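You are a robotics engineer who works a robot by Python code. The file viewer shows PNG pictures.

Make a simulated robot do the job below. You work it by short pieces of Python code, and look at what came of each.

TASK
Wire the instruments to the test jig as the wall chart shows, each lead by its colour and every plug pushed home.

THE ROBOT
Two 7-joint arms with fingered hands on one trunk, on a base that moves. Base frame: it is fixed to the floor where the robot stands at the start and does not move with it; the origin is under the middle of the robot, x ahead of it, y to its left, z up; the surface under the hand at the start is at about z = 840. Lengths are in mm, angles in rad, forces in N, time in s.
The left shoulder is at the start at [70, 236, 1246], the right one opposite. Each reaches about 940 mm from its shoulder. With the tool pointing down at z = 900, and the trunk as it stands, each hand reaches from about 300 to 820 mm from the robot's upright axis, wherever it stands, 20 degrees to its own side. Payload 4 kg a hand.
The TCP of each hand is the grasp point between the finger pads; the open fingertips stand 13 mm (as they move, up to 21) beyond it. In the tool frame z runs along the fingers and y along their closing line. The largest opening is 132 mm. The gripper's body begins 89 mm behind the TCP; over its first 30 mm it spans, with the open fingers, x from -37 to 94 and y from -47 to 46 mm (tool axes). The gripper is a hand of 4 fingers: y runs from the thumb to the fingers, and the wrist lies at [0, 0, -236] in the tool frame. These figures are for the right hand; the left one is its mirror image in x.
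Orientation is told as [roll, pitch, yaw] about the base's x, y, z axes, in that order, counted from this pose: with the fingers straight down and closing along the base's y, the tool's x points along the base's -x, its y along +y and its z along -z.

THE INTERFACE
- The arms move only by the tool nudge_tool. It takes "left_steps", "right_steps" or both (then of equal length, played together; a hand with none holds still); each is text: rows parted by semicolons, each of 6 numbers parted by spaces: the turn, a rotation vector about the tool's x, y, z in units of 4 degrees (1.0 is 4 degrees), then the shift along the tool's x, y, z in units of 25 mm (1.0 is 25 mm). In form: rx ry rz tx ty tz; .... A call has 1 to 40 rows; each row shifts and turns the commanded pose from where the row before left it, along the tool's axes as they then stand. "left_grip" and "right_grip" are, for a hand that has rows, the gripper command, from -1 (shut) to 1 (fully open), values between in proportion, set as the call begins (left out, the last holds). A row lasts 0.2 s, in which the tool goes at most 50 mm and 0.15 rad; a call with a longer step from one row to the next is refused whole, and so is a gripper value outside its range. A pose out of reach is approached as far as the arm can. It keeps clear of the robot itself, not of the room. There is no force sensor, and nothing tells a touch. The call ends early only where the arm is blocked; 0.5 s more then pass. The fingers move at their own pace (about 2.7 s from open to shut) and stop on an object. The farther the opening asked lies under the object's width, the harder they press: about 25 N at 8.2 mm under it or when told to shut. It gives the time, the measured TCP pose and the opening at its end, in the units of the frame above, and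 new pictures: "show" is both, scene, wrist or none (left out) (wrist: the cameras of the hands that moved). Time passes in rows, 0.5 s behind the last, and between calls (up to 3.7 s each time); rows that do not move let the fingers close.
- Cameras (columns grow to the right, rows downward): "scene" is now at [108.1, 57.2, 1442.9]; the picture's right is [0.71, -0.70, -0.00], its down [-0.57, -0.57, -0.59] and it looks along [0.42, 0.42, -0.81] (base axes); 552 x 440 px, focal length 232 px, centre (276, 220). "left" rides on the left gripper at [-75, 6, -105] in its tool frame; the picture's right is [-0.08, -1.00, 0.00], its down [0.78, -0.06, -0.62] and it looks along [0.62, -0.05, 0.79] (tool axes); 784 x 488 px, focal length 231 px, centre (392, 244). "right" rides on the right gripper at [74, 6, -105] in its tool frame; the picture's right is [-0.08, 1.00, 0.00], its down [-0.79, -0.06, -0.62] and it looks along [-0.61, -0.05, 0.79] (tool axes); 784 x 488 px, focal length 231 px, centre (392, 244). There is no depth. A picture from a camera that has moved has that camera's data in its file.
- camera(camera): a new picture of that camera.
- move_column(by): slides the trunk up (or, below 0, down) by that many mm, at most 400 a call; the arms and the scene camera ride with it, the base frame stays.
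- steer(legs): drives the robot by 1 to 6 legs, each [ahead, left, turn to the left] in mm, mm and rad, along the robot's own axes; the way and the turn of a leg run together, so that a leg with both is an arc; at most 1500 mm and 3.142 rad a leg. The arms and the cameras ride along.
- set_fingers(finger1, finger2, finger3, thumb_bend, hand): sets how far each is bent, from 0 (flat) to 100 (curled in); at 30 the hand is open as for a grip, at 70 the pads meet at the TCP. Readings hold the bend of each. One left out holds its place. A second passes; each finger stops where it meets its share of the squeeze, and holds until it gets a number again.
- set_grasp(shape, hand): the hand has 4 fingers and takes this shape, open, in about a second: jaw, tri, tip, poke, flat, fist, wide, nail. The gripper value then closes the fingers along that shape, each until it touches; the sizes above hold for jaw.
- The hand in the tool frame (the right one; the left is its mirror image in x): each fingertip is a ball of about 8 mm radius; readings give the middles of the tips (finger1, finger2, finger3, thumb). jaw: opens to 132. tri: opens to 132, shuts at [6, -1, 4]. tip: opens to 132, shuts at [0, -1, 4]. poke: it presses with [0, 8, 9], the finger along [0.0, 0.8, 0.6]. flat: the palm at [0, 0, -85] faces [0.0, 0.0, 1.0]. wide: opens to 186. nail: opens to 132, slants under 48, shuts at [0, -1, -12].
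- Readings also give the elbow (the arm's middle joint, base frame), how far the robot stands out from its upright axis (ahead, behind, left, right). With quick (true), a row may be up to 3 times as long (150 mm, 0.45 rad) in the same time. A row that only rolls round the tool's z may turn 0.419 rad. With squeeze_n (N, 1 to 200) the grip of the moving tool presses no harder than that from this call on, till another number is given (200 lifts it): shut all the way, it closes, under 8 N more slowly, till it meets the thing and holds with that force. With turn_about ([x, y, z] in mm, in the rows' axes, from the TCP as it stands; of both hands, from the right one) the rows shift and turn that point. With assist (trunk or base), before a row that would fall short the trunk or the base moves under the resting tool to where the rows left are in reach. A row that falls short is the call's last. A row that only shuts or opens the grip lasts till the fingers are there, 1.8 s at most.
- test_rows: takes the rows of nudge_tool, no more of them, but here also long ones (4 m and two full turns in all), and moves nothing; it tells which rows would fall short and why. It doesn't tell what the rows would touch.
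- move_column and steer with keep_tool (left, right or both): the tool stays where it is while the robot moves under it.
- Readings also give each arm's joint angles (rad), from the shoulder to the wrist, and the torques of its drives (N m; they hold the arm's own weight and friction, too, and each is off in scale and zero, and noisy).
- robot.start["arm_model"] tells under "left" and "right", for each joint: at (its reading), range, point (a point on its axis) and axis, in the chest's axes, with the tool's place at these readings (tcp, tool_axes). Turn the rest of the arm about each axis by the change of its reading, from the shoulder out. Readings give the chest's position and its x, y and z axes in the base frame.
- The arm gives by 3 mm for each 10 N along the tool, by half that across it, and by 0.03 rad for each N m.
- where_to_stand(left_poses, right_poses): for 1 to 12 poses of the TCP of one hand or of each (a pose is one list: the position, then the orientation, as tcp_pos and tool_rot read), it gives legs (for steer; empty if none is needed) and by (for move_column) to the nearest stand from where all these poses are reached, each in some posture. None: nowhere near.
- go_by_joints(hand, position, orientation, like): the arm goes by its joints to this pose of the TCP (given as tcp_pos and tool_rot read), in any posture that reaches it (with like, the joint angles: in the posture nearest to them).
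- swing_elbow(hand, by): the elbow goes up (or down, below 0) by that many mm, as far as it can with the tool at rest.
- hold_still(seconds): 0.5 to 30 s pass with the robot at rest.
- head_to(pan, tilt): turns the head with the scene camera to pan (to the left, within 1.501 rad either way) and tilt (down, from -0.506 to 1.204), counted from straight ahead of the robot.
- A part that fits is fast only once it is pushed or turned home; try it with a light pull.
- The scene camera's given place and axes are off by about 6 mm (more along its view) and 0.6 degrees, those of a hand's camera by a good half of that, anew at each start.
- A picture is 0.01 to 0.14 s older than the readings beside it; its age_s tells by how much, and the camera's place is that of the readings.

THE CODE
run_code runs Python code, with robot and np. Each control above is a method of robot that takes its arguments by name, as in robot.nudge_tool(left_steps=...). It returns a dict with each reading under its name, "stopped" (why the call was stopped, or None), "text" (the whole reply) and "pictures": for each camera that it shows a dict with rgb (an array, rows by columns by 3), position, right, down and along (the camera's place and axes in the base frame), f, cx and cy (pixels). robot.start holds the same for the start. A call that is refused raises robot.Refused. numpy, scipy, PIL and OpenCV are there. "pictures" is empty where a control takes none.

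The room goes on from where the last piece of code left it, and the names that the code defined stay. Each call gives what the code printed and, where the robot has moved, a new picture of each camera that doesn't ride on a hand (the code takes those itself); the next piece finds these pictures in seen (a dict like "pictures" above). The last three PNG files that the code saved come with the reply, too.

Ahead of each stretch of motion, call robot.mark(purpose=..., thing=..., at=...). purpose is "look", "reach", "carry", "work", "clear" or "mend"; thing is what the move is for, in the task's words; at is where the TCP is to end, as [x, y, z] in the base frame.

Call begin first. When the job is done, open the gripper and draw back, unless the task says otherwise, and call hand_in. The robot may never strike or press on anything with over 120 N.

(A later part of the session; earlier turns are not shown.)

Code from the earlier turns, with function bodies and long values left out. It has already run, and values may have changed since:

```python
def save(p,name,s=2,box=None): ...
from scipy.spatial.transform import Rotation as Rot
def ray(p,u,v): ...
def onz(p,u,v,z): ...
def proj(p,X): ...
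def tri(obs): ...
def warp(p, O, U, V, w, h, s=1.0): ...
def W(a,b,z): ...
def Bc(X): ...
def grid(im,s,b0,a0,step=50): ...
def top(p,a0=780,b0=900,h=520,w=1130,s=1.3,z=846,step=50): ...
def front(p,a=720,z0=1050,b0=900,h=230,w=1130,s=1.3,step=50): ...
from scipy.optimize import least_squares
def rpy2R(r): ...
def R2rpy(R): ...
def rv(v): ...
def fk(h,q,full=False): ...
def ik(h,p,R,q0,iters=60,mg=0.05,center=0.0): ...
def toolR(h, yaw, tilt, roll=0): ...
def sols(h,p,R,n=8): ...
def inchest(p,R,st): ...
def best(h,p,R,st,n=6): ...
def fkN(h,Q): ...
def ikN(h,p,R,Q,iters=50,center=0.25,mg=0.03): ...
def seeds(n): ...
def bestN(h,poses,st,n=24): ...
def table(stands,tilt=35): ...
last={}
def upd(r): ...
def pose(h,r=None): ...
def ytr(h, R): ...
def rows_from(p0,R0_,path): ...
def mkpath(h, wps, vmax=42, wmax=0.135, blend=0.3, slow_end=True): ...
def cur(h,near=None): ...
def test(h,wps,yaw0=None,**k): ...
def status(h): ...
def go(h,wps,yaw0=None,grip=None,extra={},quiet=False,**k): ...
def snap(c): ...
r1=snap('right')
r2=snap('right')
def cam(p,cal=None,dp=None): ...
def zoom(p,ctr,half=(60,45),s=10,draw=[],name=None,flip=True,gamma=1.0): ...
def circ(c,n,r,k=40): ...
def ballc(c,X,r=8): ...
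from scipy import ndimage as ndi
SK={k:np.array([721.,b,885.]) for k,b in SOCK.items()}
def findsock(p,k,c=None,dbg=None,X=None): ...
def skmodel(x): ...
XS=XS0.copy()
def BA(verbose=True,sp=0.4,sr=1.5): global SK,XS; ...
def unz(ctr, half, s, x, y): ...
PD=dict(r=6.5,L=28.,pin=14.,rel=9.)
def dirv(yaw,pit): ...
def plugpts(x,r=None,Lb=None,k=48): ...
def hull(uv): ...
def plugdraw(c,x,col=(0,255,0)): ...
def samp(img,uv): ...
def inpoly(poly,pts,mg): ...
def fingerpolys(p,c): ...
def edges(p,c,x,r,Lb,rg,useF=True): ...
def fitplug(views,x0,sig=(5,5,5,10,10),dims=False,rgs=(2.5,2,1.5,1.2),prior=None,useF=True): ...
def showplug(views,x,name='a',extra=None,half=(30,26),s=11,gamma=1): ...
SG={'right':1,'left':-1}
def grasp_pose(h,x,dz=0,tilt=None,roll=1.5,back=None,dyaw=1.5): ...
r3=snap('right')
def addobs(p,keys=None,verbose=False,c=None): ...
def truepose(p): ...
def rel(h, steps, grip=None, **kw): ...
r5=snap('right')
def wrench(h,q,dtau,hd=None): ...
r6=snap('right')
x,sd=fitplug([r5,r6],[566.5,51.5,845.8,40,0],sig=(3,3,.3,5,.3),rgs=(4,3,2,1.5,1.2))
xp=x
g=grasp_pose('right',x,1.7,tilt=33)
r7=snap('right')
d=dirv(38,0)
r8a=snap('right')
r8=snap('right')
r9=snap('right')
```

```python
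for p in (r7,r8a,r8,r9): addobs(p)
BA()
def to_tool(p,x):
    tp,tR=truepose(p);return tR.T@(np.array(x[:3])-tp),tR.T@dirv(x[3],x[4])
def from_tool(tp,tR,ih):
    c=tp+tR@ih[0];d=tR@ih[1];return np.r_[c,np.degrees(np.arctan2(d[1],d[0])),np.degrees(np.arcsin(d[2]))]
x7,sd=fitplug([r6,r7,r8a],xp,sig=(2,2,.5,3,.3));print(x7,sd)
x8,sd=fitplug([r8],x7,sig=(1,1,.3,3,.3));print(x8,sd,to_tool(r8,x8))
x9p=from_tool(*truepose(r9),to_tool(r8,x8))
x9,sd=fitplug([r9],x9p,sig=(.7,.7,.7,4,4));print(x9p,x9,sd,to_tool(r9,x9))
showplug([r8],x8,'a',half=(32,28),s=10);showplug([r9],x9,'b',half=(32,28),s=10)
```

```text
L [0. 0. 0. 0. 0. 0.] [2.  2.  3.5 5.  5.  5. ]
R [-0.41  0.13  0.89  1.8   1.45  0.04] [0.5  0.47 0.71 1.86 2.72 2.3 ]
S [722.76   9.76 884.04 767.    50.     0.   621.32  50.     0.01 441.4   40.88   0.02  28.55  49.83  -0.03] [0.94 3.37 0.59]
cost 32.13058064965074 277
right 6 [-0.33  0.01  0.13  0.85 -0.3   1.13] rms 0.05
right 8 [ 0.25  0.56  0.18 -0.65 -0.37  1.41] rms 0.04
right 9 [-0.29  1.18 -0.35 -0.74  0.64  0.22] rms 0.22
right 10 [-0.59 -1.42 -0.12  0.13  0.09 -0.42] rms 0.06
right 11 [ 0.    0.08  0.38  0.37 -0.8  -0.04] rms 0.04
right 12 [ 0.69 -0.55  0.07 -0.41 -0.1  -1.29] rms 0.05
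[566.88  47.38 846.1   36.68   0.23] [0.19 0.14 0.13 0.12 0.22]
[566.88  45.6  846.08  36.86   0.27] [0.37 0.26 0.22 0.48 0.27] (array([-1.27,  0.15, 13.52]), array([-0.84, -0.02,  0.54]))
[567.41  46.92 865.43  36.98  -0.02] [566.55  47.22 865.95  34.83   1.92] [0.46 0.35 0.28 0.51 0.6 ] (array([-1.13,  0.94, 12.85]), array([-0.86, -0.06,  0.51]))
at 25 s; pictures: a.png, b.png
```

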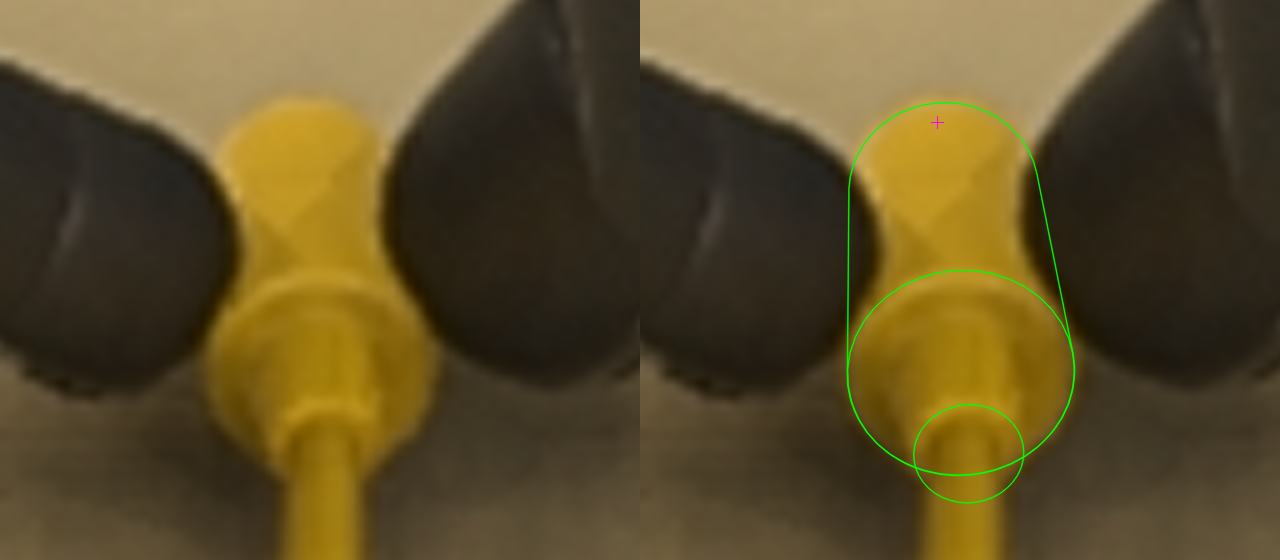

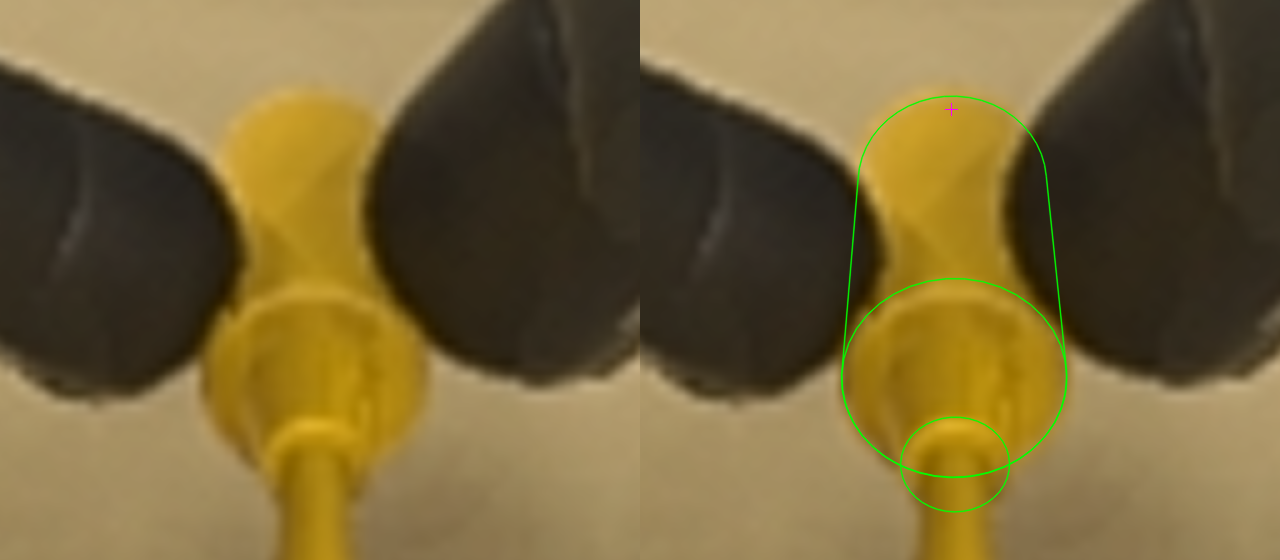

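```python
IH={}
IH['right']=to_tool(r9,x9)
def nyaw(): return -np.degrees(XS[1]/1000)
def ins_pose(h,k,gap,roll,ih=None,dyaw=0,dpit=0):
    ih=ih or IH[h]
    def f(e):
        x=from_tool(np.zeros(3),toolR(h,e[0],e[1],roll),ih);return [x[3]-nyaw()-dyaw,x[4]-dpit]
    e=least_squares(f,[0,33]).x;R=toolR(h,e[0],e[1],roll)
    tip=SK[k]-dirv(nyaw(),0)*gap
    p=tip-R@(ih[0]+ih[1]*(PD['L']/2+PD['pin']))
    return np.r_[p,e,roll]
t=ins_pose('right','CH1',14,2);print(t)
robot.mark(purpose='carry',thing='yellow lead plug to SCOPE CH1',at=W(*t[:3]).tolist())
c0=cur('right')
mid=np.r_[t[0]-45,t[1]+3,t[2]+2,t[3]+6,t[4],t[5]]
test('right',[mid,t])
go('right',[mid,t],vmax=25)
def look(h,k,sig=(.5,.5,.5,4,4),show=True,gamma=1):
    p=snap(h);addobs(p);BA(False)
    if 'dp' in p: addobs(p,c=cam(p,dp=p['dp']))
    xp_=from_tool(*truepose(p),IH[h]);x,sd=fitplug([p],xp_,sig=sig)
    d=dirv(x[3],x[4]);tip=x[:3]+d*(PD['L']/2+PD['pin']);e=tip-SK[k]
    print('seen',list(p['obs']),'dp',p.get('dp'));print('plug',x,'moved in hand',x-xp_,'sd',sd);print('tip - socket',e,'in hand',to_tool(p,x))
    p['x']=x
    if show: showplug([p],x,'a',extra=lambda c:[(proj(c,circ(SK[k],[1,0,0],9.4)),(255,0,0)),(proj(c,SK[k]),(255,0,0))],half=(36,40),s=9,gamma=gamma)
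    return p,x,e
p,x,e=look('right','CH1');print(last['right_bend'])
save(p['rgb'][::-1,::-1],'b',2)
```

```text
[672.3   27.28 894.43   2.76  31.02   2.  ]
6 rows
every row is in reach
right fingertips at the last pose, as now bent (base frame): [[573.0, 321.0, 888.0], [624.0, 256.0, 890.0], [609.0, 336.0, 912.0], [633.0, 233.0, 890.0]]
right t 26.9 pose [670.3  27.6 893.6   2.8  31.2   2.2] open 6.9 q [ 1.66 -0.1  -1.99  1.23 -0.89 -0.23  1.05] elbow [ 353. -208. 1264.] stopped None
   tips [[23.5, 90.5, -3.8], [-0.6, 10.8, 4.8], [-23.6, 91.1, -4.4], [0.1, -13.0, 3.7]] tq [16.2, 1.0, 6.45, -1.93, 0.71, -0.6, 0.11]
seen ['J4', 'J5', 'J9', 'GEN'] dp [-0.07  0.04  0.44  0.7  -0.27 -0.77]
plug [677.99  28.07 883.86   1.51   3.4 ] moved in hand [ 0.2  -1.25  0.17  2.06  3.22] sd [0.41 0.09 0.23 0.42 0.57]
tip - socket [-15.72   0.9    1.74] in hand (array([-1.37, -0.31, 12.74]), array([-0.88, -0.02,  0.47]))
[14.0, 68.0, 14.0, 68.0]
at 27 s; pictures: scene, a.png, b.png
```

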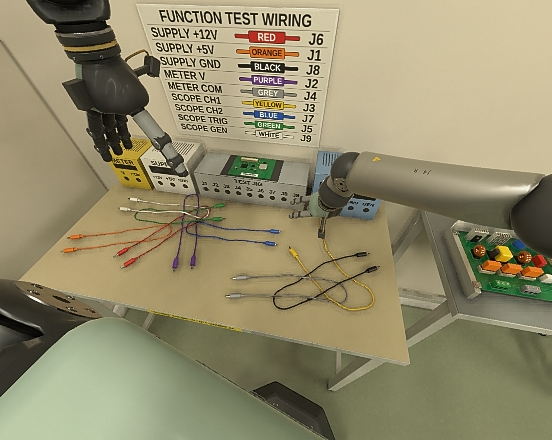

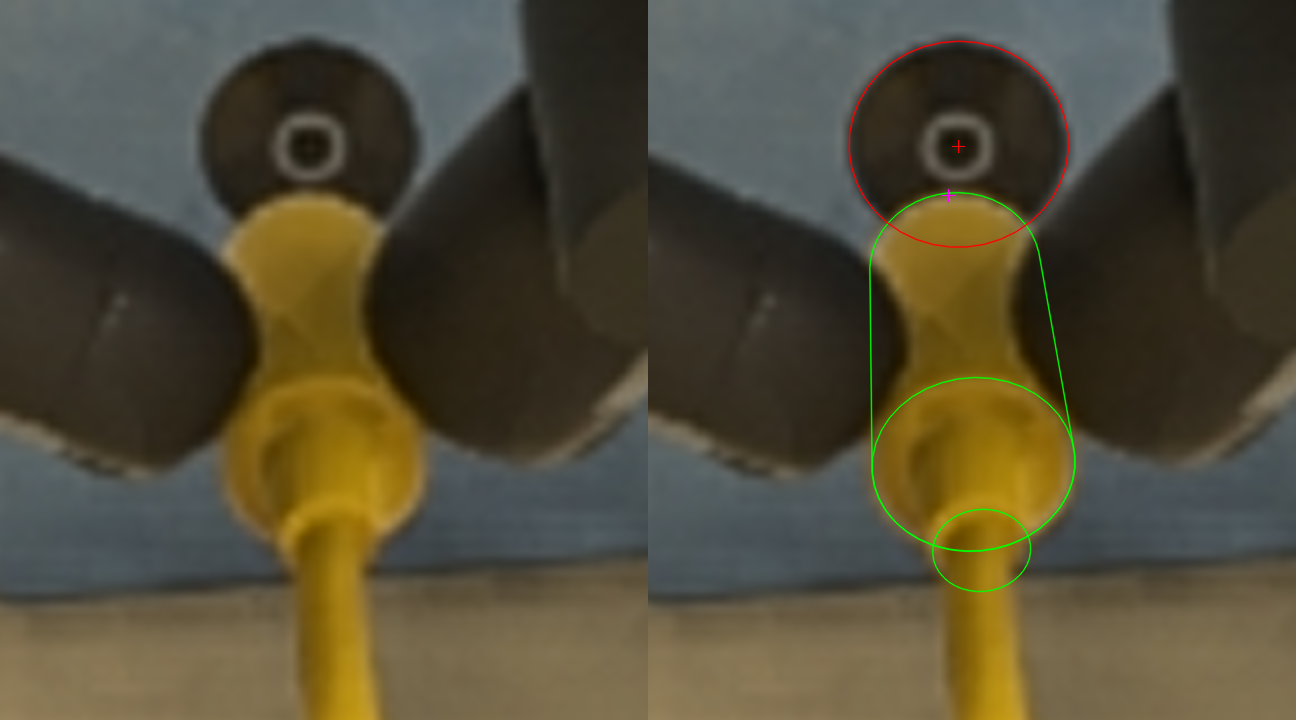

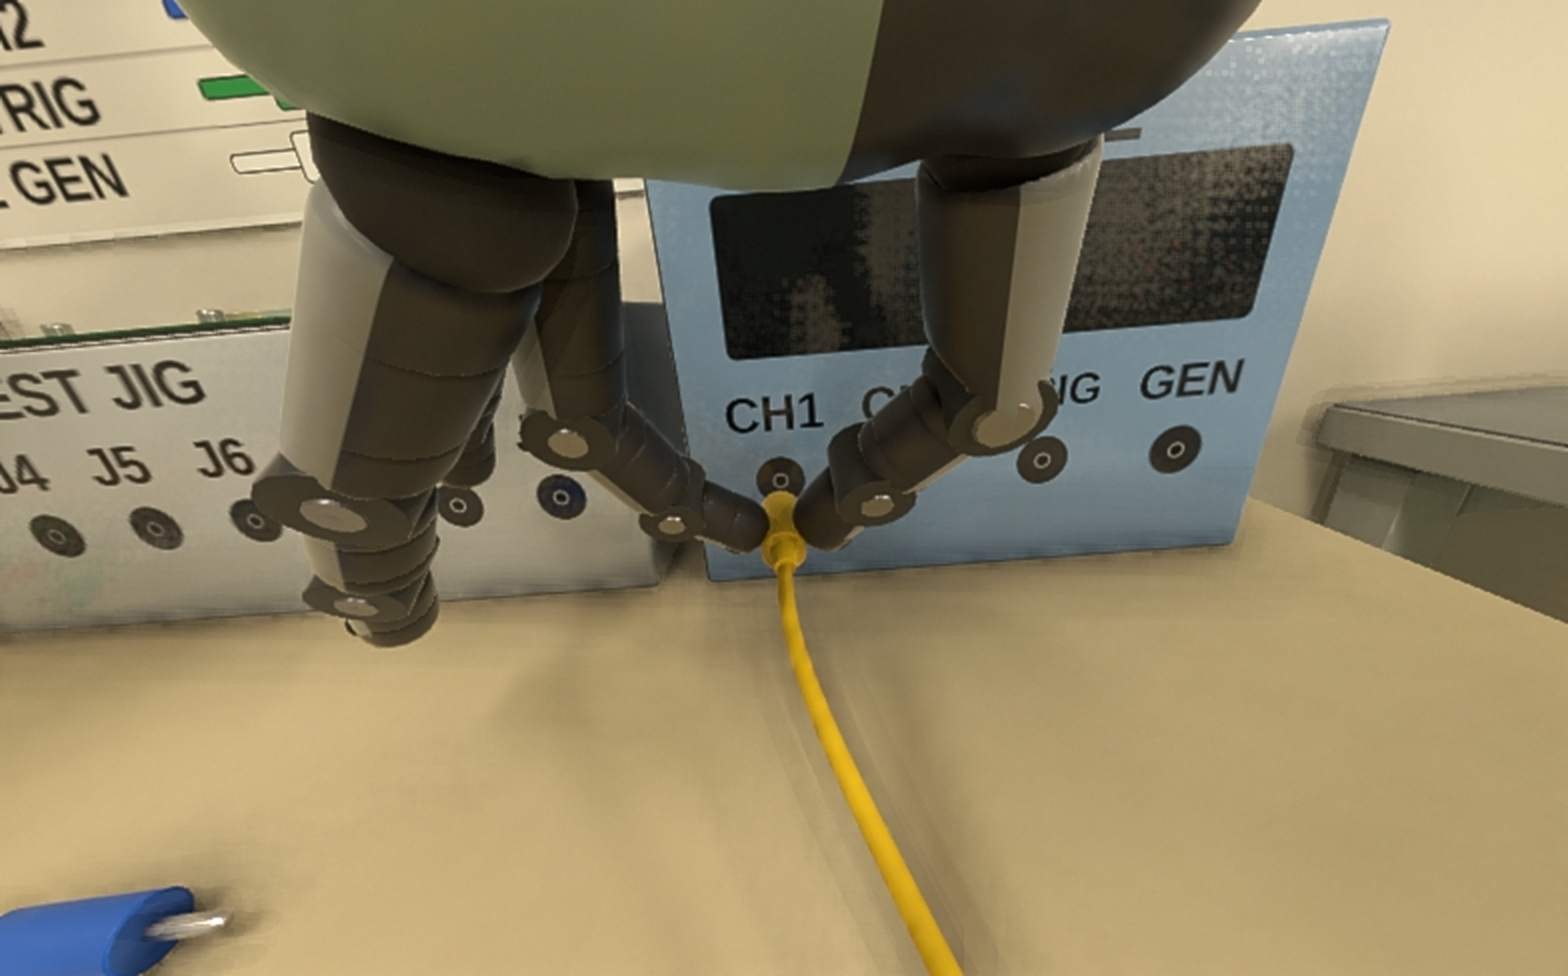

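```python
r10=p
for q_,x0 in ((r3,[566.77,54.42,845.77,40,0]),(r7,x7),(r8a,x7),(r8,x8)):
    xx,sd=fitplug([q_],x0,sig=(.5,.5,.5,4,4));print(xx-x0,sd)
xx,sd=fitplug([r6,r7,r8a],x7,sig=(2,2,1,3,.1),dims=True);print(xx)
xx,sd=fitplug([r1,r2,r3],[566.77,54.42,845.77,40,0],sig=(2,2,1,3,.1),dims=True);print(xx)
c=cam(r10,dp=r10['dp'])
zoom(r10,proj(c,r10['x'][:3]),(24,30),20,[(e[None],(0,255,0)) for e in r10['edge']],'a',gamma=0.6);
```

```text
[-0.32  0.1  -0.35 -0.17  0.49] [0.31 0.26 0.18 0.21 0.43]
[ 0.1  -0.12 -0.13 -0.5   0.6 ] [0.32 0.23 0.19 0.2  0.48]
[-0.35 -0.05 -0.2  -0.26  0.16] [0.32 0.24 0.19 0.22 0.49]
[-0.17 -0.09 -0.   -0.05  0.14] [0.35 0.27 0.23 0.53 0.65]
[567.41  47.79 845.62  36.48   0.22   6.29  26.81]
[565.9   53.93 845.81  39.88  -0.01   6.1   27.04]
at 27 s; pictures: a.png
```

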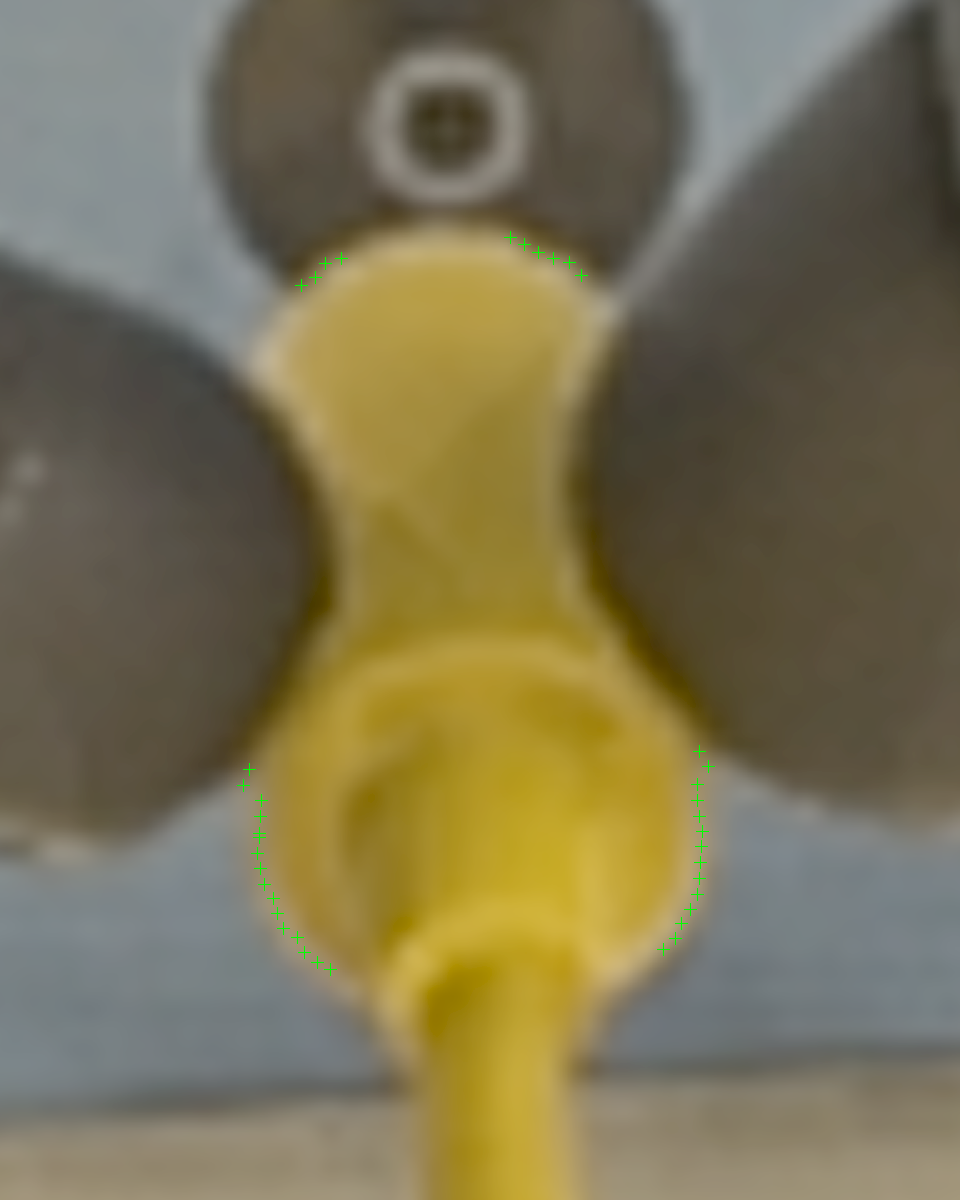

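```python
def relto(h,p,t,n=2,grip=None,extra=[],**kw):
    # move by what is missing between the true pose of picture p and the pose t
    tp,tR=truepose(p);dpv=t[:3]-tp;w=np.degrees(Rot.from_matrix(toolR(h,*t[3:])@tR.T).as_rotvec())
    print('delta',dpv,w)
    return rel(h,[np.r_[dpv,w]/n]*n+list(extra),grip,**kw)
IH['right']=to_tool(r10,r10['x'])
t=ins_pose('right','CH1',3,2,dyaw=1.5,dpit=0.5);print(t)
robot.mark(purpose='work',thing='yellow lead plug into SCOPE CH1',at=W(*(t[:3]+[16,0,0])).tolist())
relto('right',r10,t)
p,x,e=look('right','CH1')
```

```text
[683.42  27.27 894.01   1.9   28.31   2.  ]
delta [13.19 -0.35 -0.04] [-0.31  2.89 -0.77]
right t 27.7 pose [684.5  25.9 893.9   1.8  28.5   1.8] open 6.9 q [ 1.65 -0.15 -1.99  1.09 -0.92 -0.14  1.01] elbow [ 355. -187. 1261.] stopped None
   tips [[23.5, 90.5, -3.8], [-0.6, 10.8, 4.8], [-23.6, 91.1, -4.4], [0.1, -13.0, 3.7]] tq [16.24, 0.32, 5.84, -2.4, 0.63, -0.51, 0.06]
seen ['J5', 'J6', 'J9', 'TRIG', 'GEN'] dp [-1.55  0.25 -0.04  0.23  0.12 -0.3 ]
plug [690.74  25.81 884.01   1.27   3.36] moved in hand [ 0.5  -0.54  0.7   0.6   2.67] sd [0.4  0.08 0.24 0.43 0.61]
tip - socket [-3.12 -0.98  1.79] in hand (array([-2.14, -0.85, 12.34]), array([-0.91, -0.01,  0.42]))
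at 28 s; pictures: scene, a.png
```

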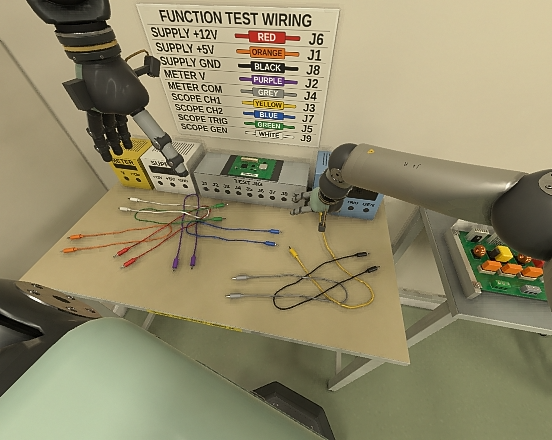

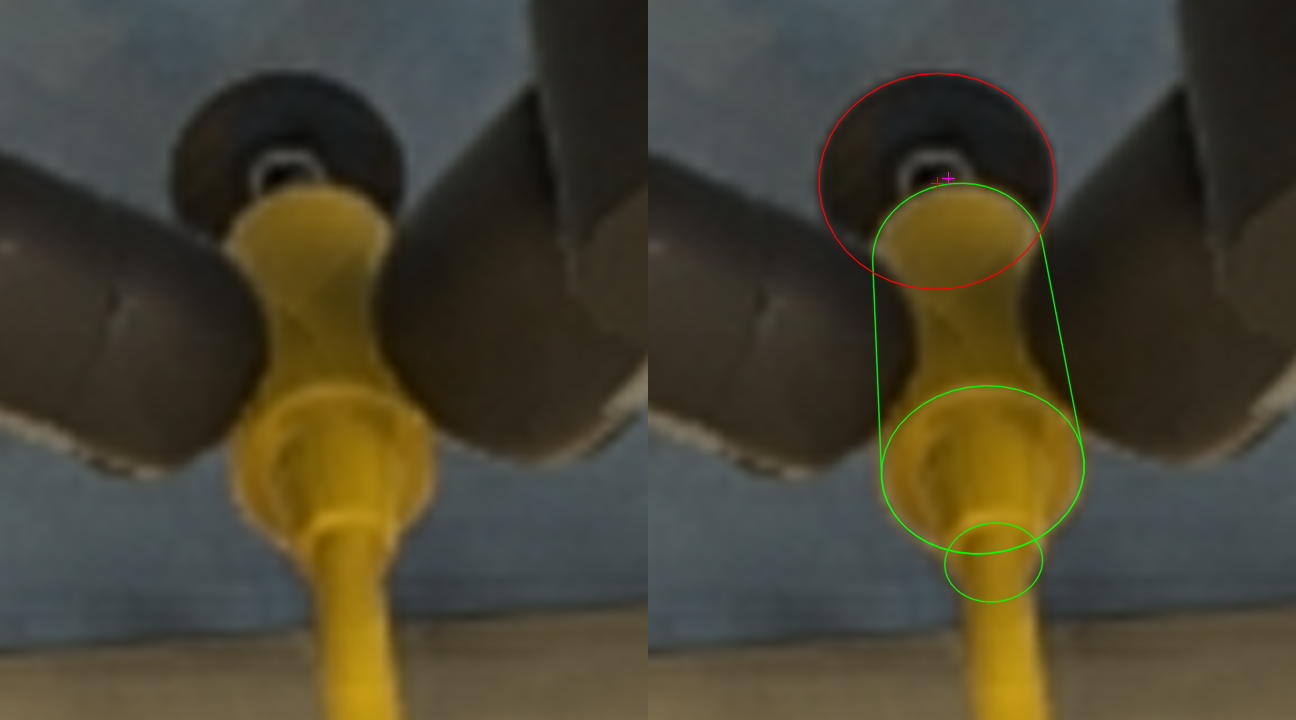

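```python
IH['right']=to_tool(p,x)
rel('right',[[1,1.0,-1.8],[0,0,0],[3,0,0],[3,0,0],[4,0,0]])
p,x,e=look('right','CH1',sig=(1,1,1,5,5))
```

```text
right t 29.1 pose [695.9  29.2 892.7   1.6  28.4   1.6] open 0.2 q [ 1.64 -0.18 -2.    1.02 -0.92 -0.11  0.98] elbow [ 351. -175. 1254.] stopped None
   tips [[22.8, 101.8, -11.1], [-0.3, 5.7, 4.9], [-22.9, 102.8, -13.1], [0.4, -9.0, 4.8]] tq [16.44, 0.98, 5.76, -1.96, 0.67, -0.52, 0.1]
seen ['J6', 'J9', 'TRIG', 'GEN'] dp [ 0.27 -0.12 -1.11 -0.2   0.19 -0.27]
plug [704.04  28.74 881.78   1.63   3.05] moved in hand [ 0.08 -0.    0.04  0.55 -0.24] sd [0.92 0.74 0.89 3.4  4.53]
tip - socket [10.26  1.87 -0.74] in hand (array([-2.23, -0.85, 12.34]), array([-0.9 ,  0.  ,  0.43]))
at 29 s; pictures: scene, a.png
```

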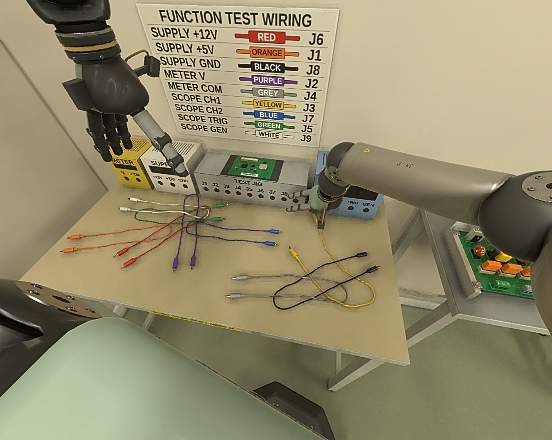

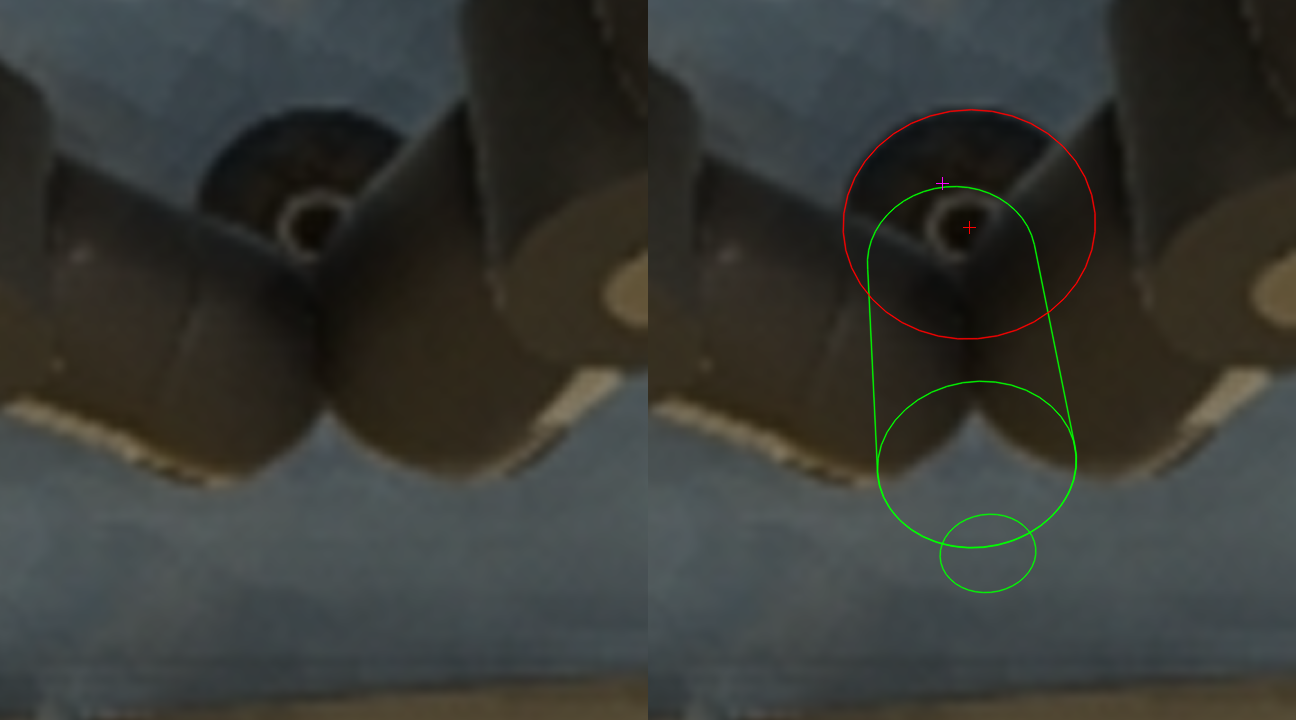

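```python
r12=p
save(r12['rgb'][::-1,::-1],'a',2)
c=cam(r12,dp=r12['dp'])
t2=grid(warp(c,[730,130,846],[0,-1,0],[-1,0,0],200,130,5),5,130,730,10);save(t2,'b',1)
s=snap('scene');save(s,'c',5,(200,140,420,350))
print(last['right_bend'])
```

```text
[2.0, 71.0, 0.0, 70.0]
at 29 s; pictures: a.png, b.png, c.png
```

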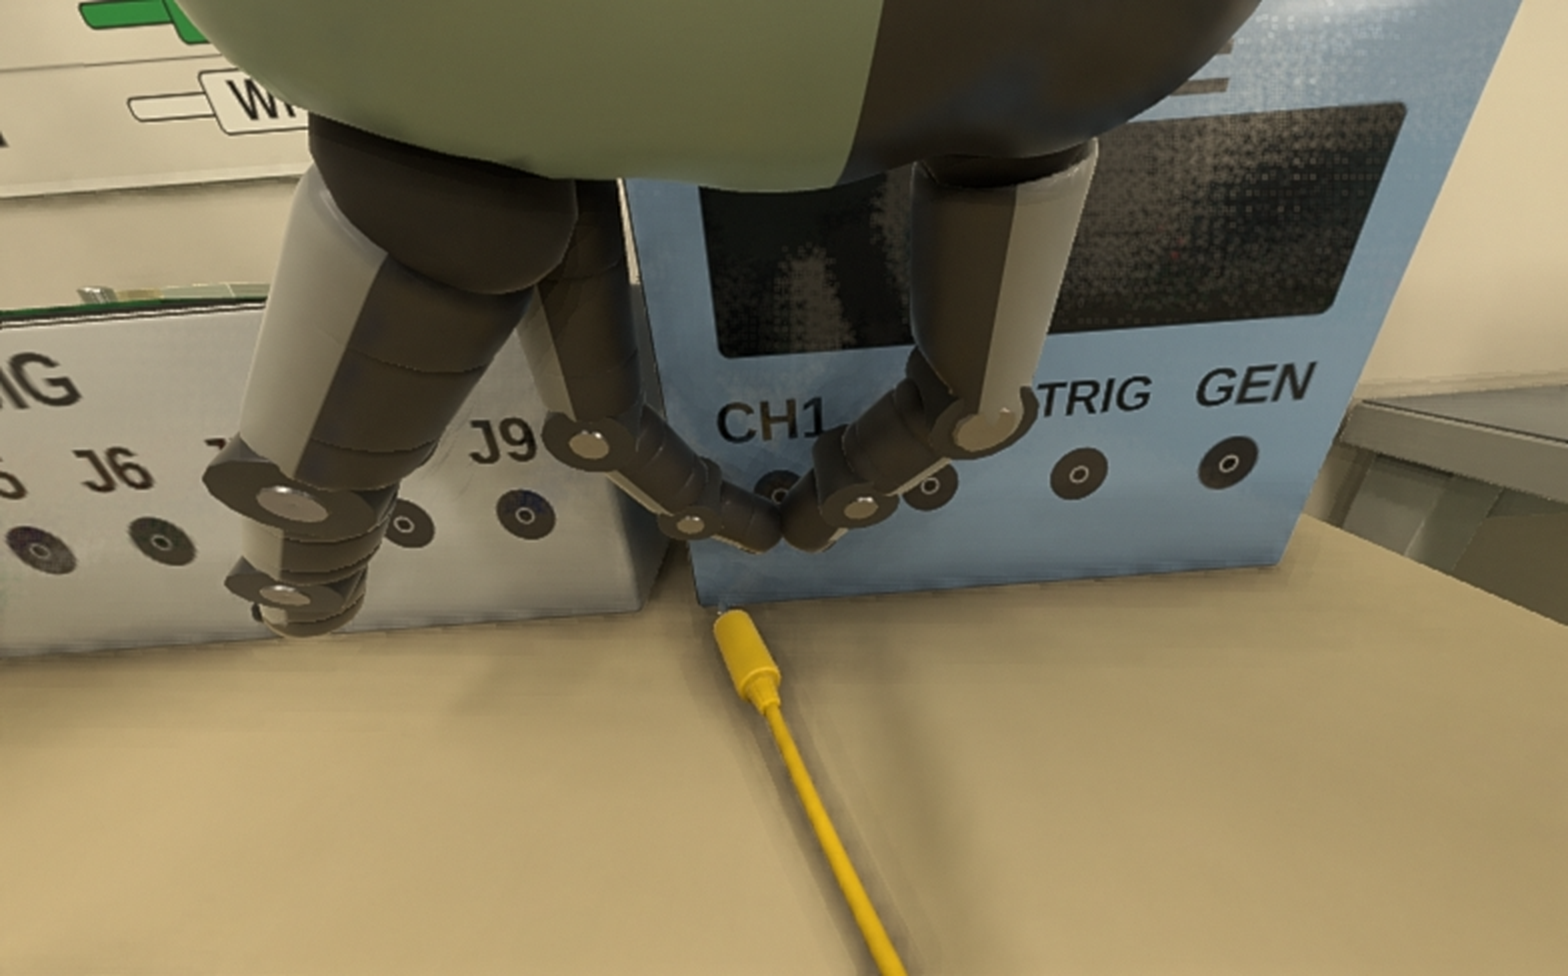

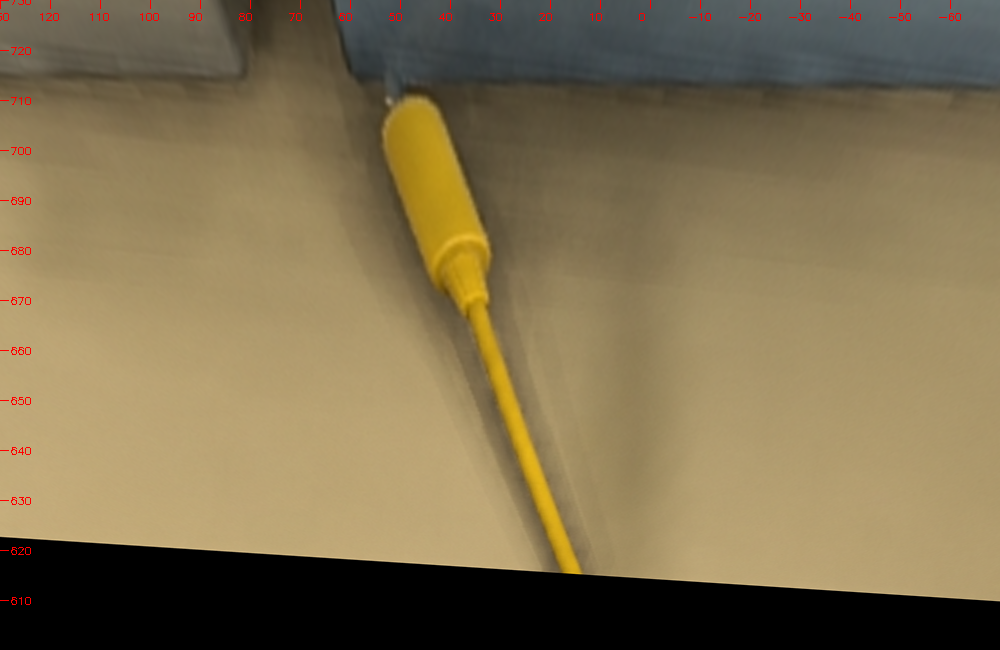

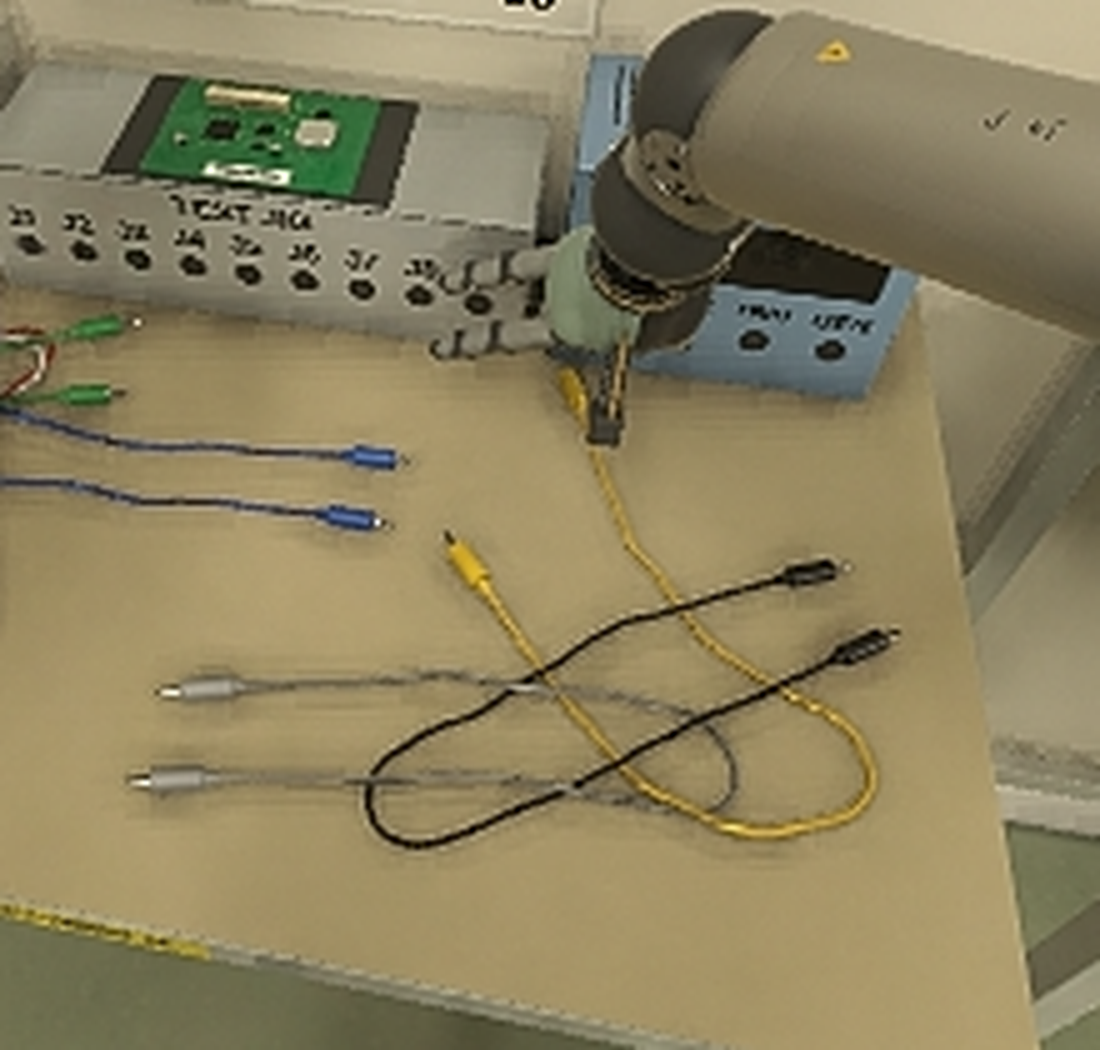

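```python
def prof(p,b0,b1,da=0):
    c=cam(p,dp=p.get('dp'));zs=np.arange(850,830,-0.1);bs=np.linspace(b0,b1,30)
    X=np.stack(np.broadcast_arrays(XS[0]+XS[1]/1000*(bs[None]-300)+da,bs[None],zs[:,None]),-1)
    im=samp(p['rgb'].astype(float),proj(c,X)).mean(1);br=im[:,2]-im[:,0]
    g=np.abs(np.gradient(ndi.gaussian_filter1d(br,3)));return round(zs[g.argmax()],1),round(zs[im.sum(1).argmin()],1),np.round(c['position'])
for q_ in (r1,r2,r3,r5,r6,r9,r10,r12): print(q_['id'],prof(q_,-90,-30))
xd,sd=fitplug([r12],[692,43,846,19,0],sig=(3,3,.3,5,.3),rgs=(4,3,2,1.5,1.2));print(xd,sd)
# side view of a lying plug: blue2 and purple from the low camera
c=cam(r7,dp=r7['dp'])
xb,sd=fitplug([r1,r2,r6,r10],[555.3,170.4,846,-90,0],sig=(2,2,2,3,.3),dims=True);print(xb,sd)
zoom(r10,(60,28),(75,28),9,[],'a');
ims=[zoom(r9,proj(cam(r9,dp=r9['dp']),np.array(v)),(50,22),13) for v in ([441,407,846],[425,227,846])]
save(np.vstack(ims),'b',1)
```

```text
1 (np.float64(841.1), np.float64(842.9), array([ 411.,   55., 1209.]))
3 (np.float64(840.7), np.float64(841.1), array([450., -37., 954.]))
4 (np.float64(840.2), np.float64(840.8), array([467., -30., 897.]))
6 (np.float64(840.5), np.float64(840.9), array([466., -29., 925.]))
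8 (np.float64(840.5), np.float64(840.9), array([473., -22., 942.]))
12 (np.float64(840.4), np.float64(840.9), array([464., -30., 924.]))
13 (np.float64(840.9), np.float64(841.2), array([553.,  25., 945.]))
15 (np.float64(841.0), np.float64(841.2), array([580.,  28., 949.]))
[688.74  42.57 847.13  20.42   0.22] [0.29 0.07 0.24 0.21 0.28]
[555.03 170.69 845.53 -90.64  -0.09   6.13  27.15] [0.13 0.3  0.16 0.36 0.28]
at 29 s; pictures: a.png, b.png
```

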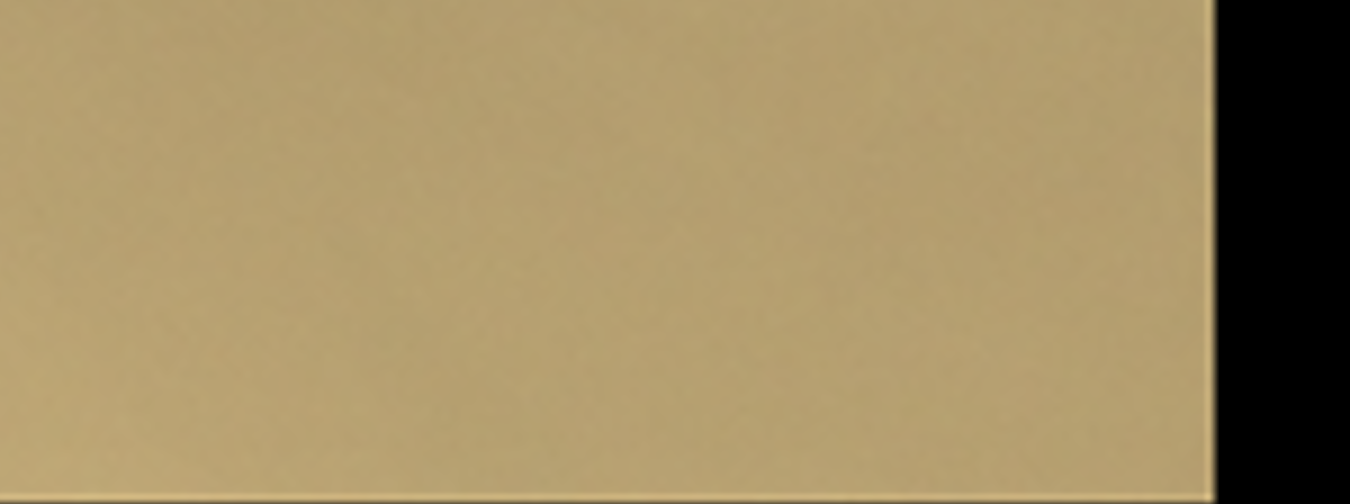

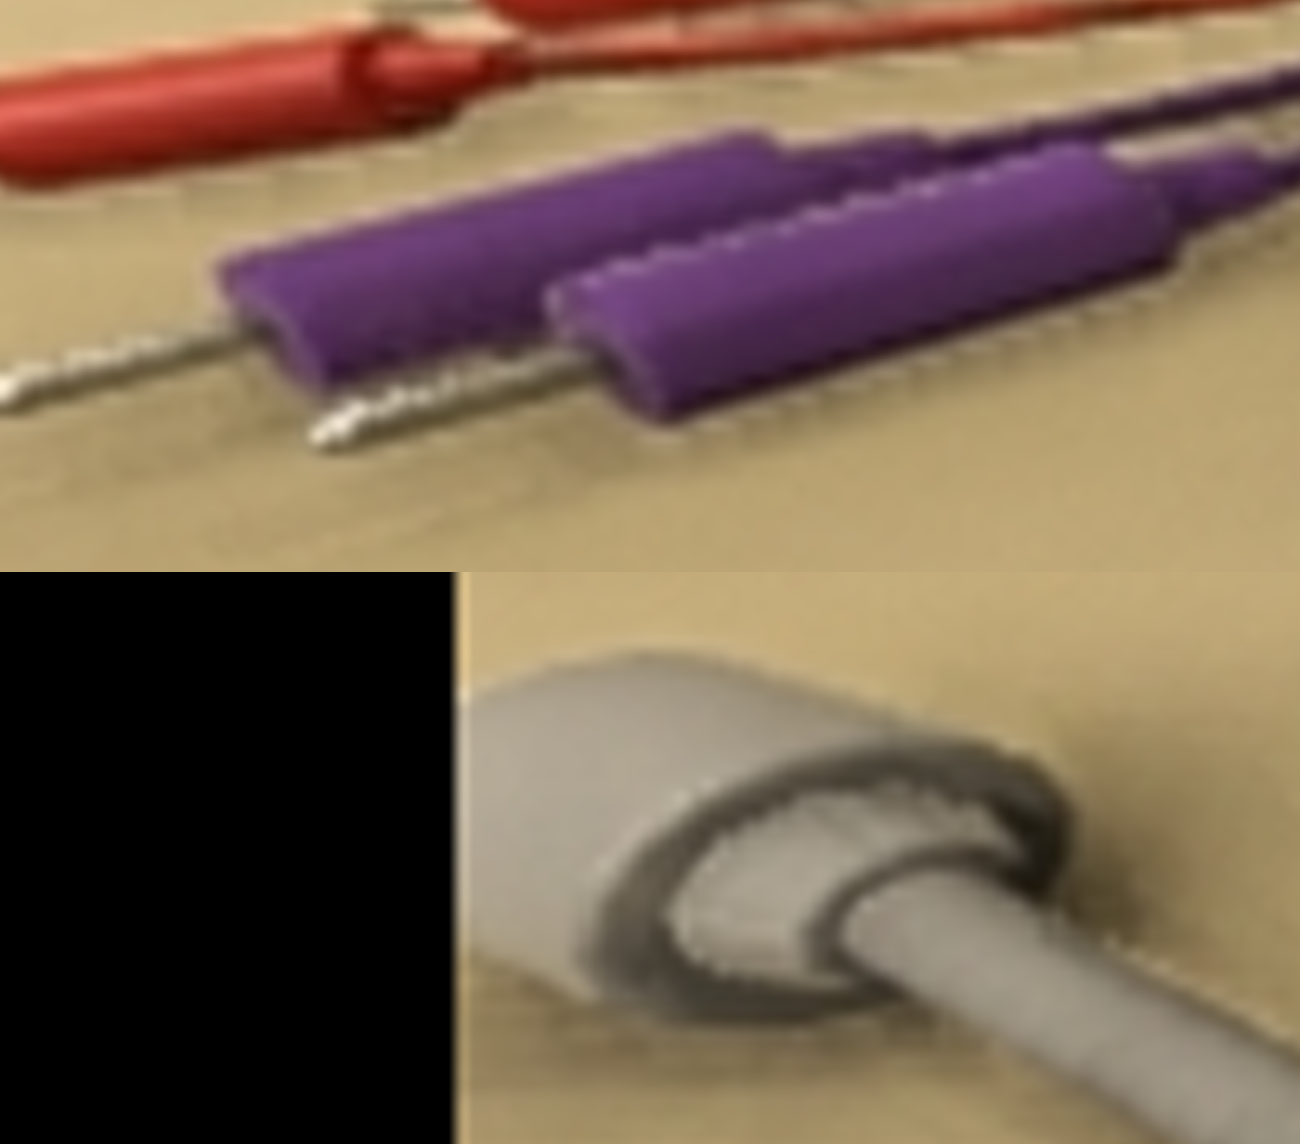

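```python
def nail_pose(h,x,z,tilt=20,roll=3,back=6.5,dyaw=1.5,pc=(0,-1.5,-9.5)):
    yaw=x[3]+SG[h]*dyaw;R=toolR(h,yaw,tilt,SG[h]*roll);d=dirv(x[3],0)
    p=np.array(x[:3])-d*back-R@np.array(pc);p[2]=z
    return np.r_[p,yaw,tilt,SG[h]*roll]
xd=np.array([689.8,43,846.3,20.4,0])
g=nail_pose('right',xd,847);print(g)
robot.mark(purpose='mend',thing='yellow lead plug',at=W(*g[:3]).tolist())
go('right',[np.r_[g[0]-8,g[1]-6,885,8,23,3]],vmax=20)
upd(robot.set_grasp(shape='nail',hand='right'))
rel('right',[[0,0,0]],grip=22,squeeze_n=25)
go('right',[g+[0,0,20,0,0,0]],vmax=8)
pa=snap('right');addobs(pa);BA(False)
xd,sd=fitplug([r12,pa],xd,sig=(3,3,.3,5,.3));print(xd,sd)
save(pa['rgb'][::-1,::-1],'a',2)
```

```text
[685.99  43.77 847.    21.9   20.     3.  ]
right t 30.0 pose [678.1  39.1 884.1   8.1  22.9   3.5] open 0.2 q [ 1.63 -0.18 -1.99  0.99 -0.92  0.02  0.86] elbow [ 355. -178. 1253.] stopped None
   tips [[23.3, 84.7, 0.6], [1.0, 4.9, 4.7], [-22.7, 89.9, -1.9], [0.6, -7.4, 3.9]] tq [16.32, 0.89, 5.67, -2.7, 0.6, -0.16, 0.04]
right t 33.8 pose [678.2  38.7 884.2   7.9  22.8   3.4] open 22.5 q [ 1.63 -0.18 -1.99  0.99 -0.92  0.02  0.86] elbow [ 355. -178. 1253.] stopped None
   tips [[23.6, 102.2, -11.6], [-0.1, 18.1, -11.0], [-23.1, 102.8, -12.6], [0.2, -21.7, -13.7]] tq [16.61, 0.5, 5.81, -2.16, 0.55, -0.3, 0.04]
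right t 35.1 pose [686.3  42.6 866.4  21.9  19.8   3. ] open 22.5 q [ 1.6  -0.25 -2.07  0.8  -0.86  0.24  0.58] elbow [ 350. -155. 1244.] stopped None
   tips [[23.3, 100.8, -10.6], [-0.1, 18.1, -11.0], [-23.1, 102.8, -12.6], [0.9, -21.0, -12.6]] tq [16.77, 0.15, 4.47, -2.97, 0.63, -0.1, 0.01]
[688.54  42.53 847.    20.49   0.44] [0.15 0.05 0.12 0.15 0.25]
at 35 s; pictures: scene, a.png
```

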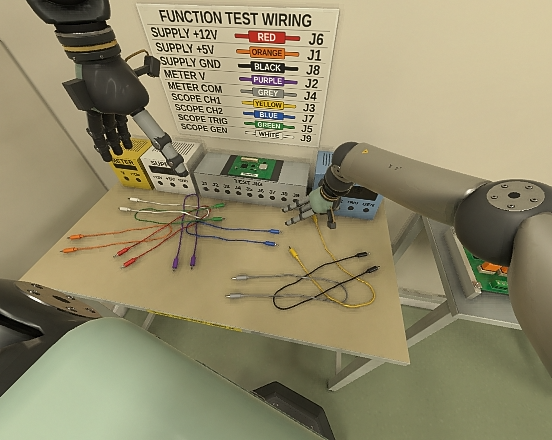

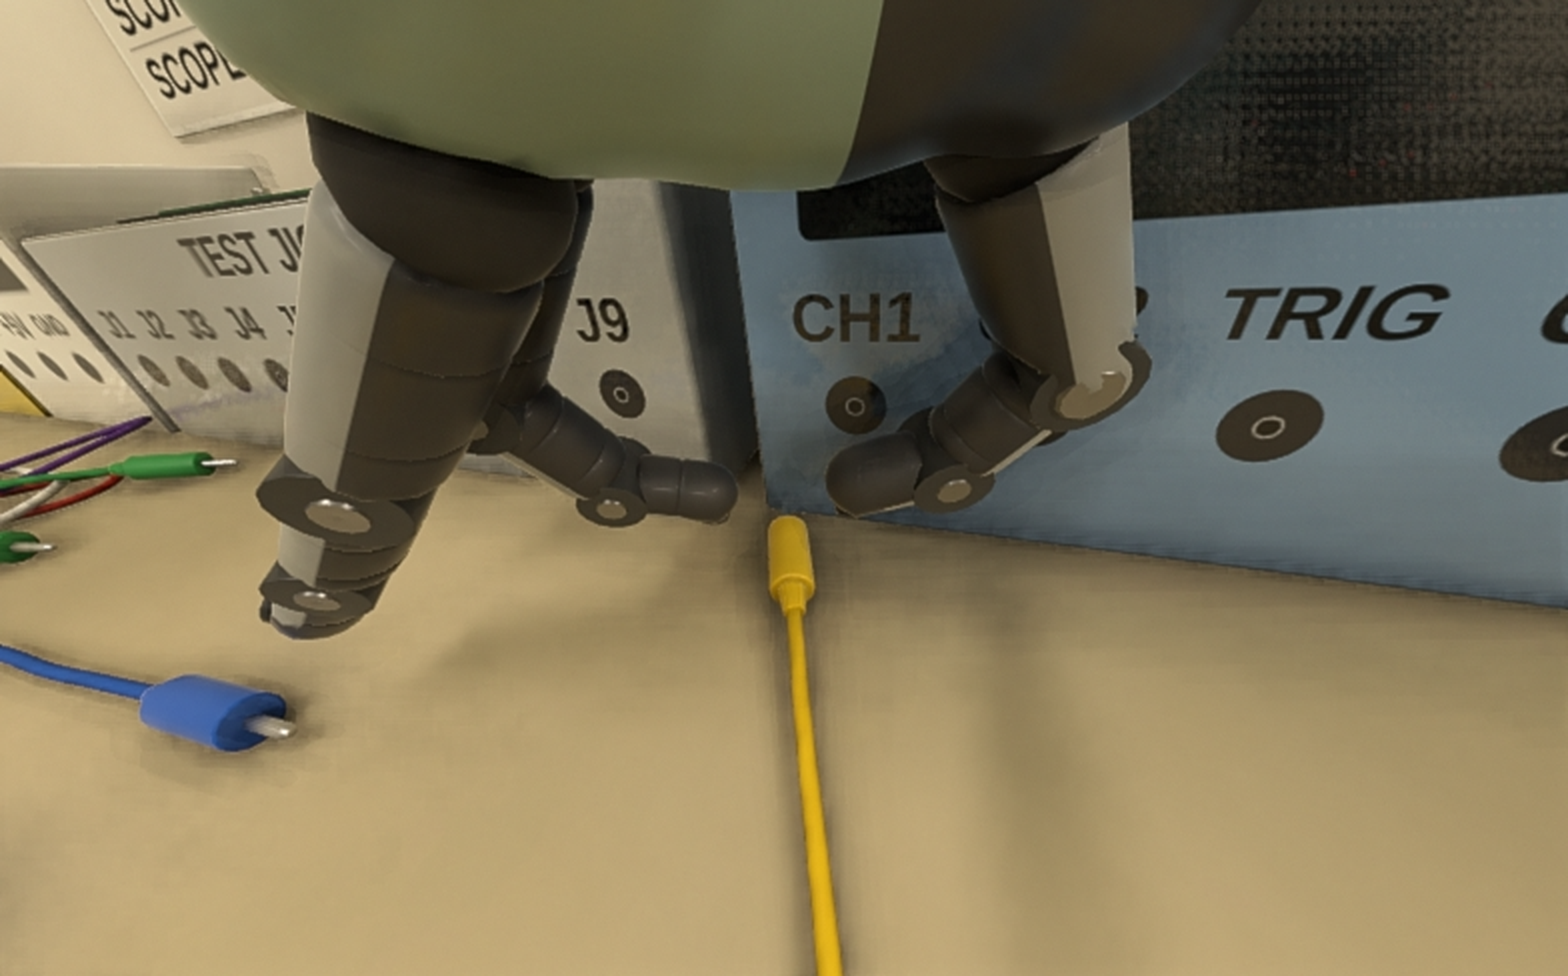

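```python
g=nail_pose('right',xd,844.5);
relto('right',pa,g,n=3)
pb=snap('right');addobs(pb);BA(False);print(truepose(pb)[0])
zoom(pb,(400,250),(70,40),9,name='a');
```

```text
delta [ -1.82   1.38 -23.06] [ 0.   -0.18  0.14]
right t 36.0 pose [683.6  43.4 843.4  22.4  20.3   2.9] open 22.5 q [ 1.56 -0.25 -2.09  0.79 -0.83  0.21  0.56] elbow [ 352. -153. 1225.] stopped None
   tips [[23.3, 100.8, -10.6], [-0.1, 18.1, -11.0], [-23.1, 102.8, -12.6], [0.9, -21.0, -12.6]] tq [16.94, -0.39, 5.2, -2.58, 0.67, -0.24, 0.09]
[683.72  42.72 843.28]
at 36 s; pictures: scene, a.png
```

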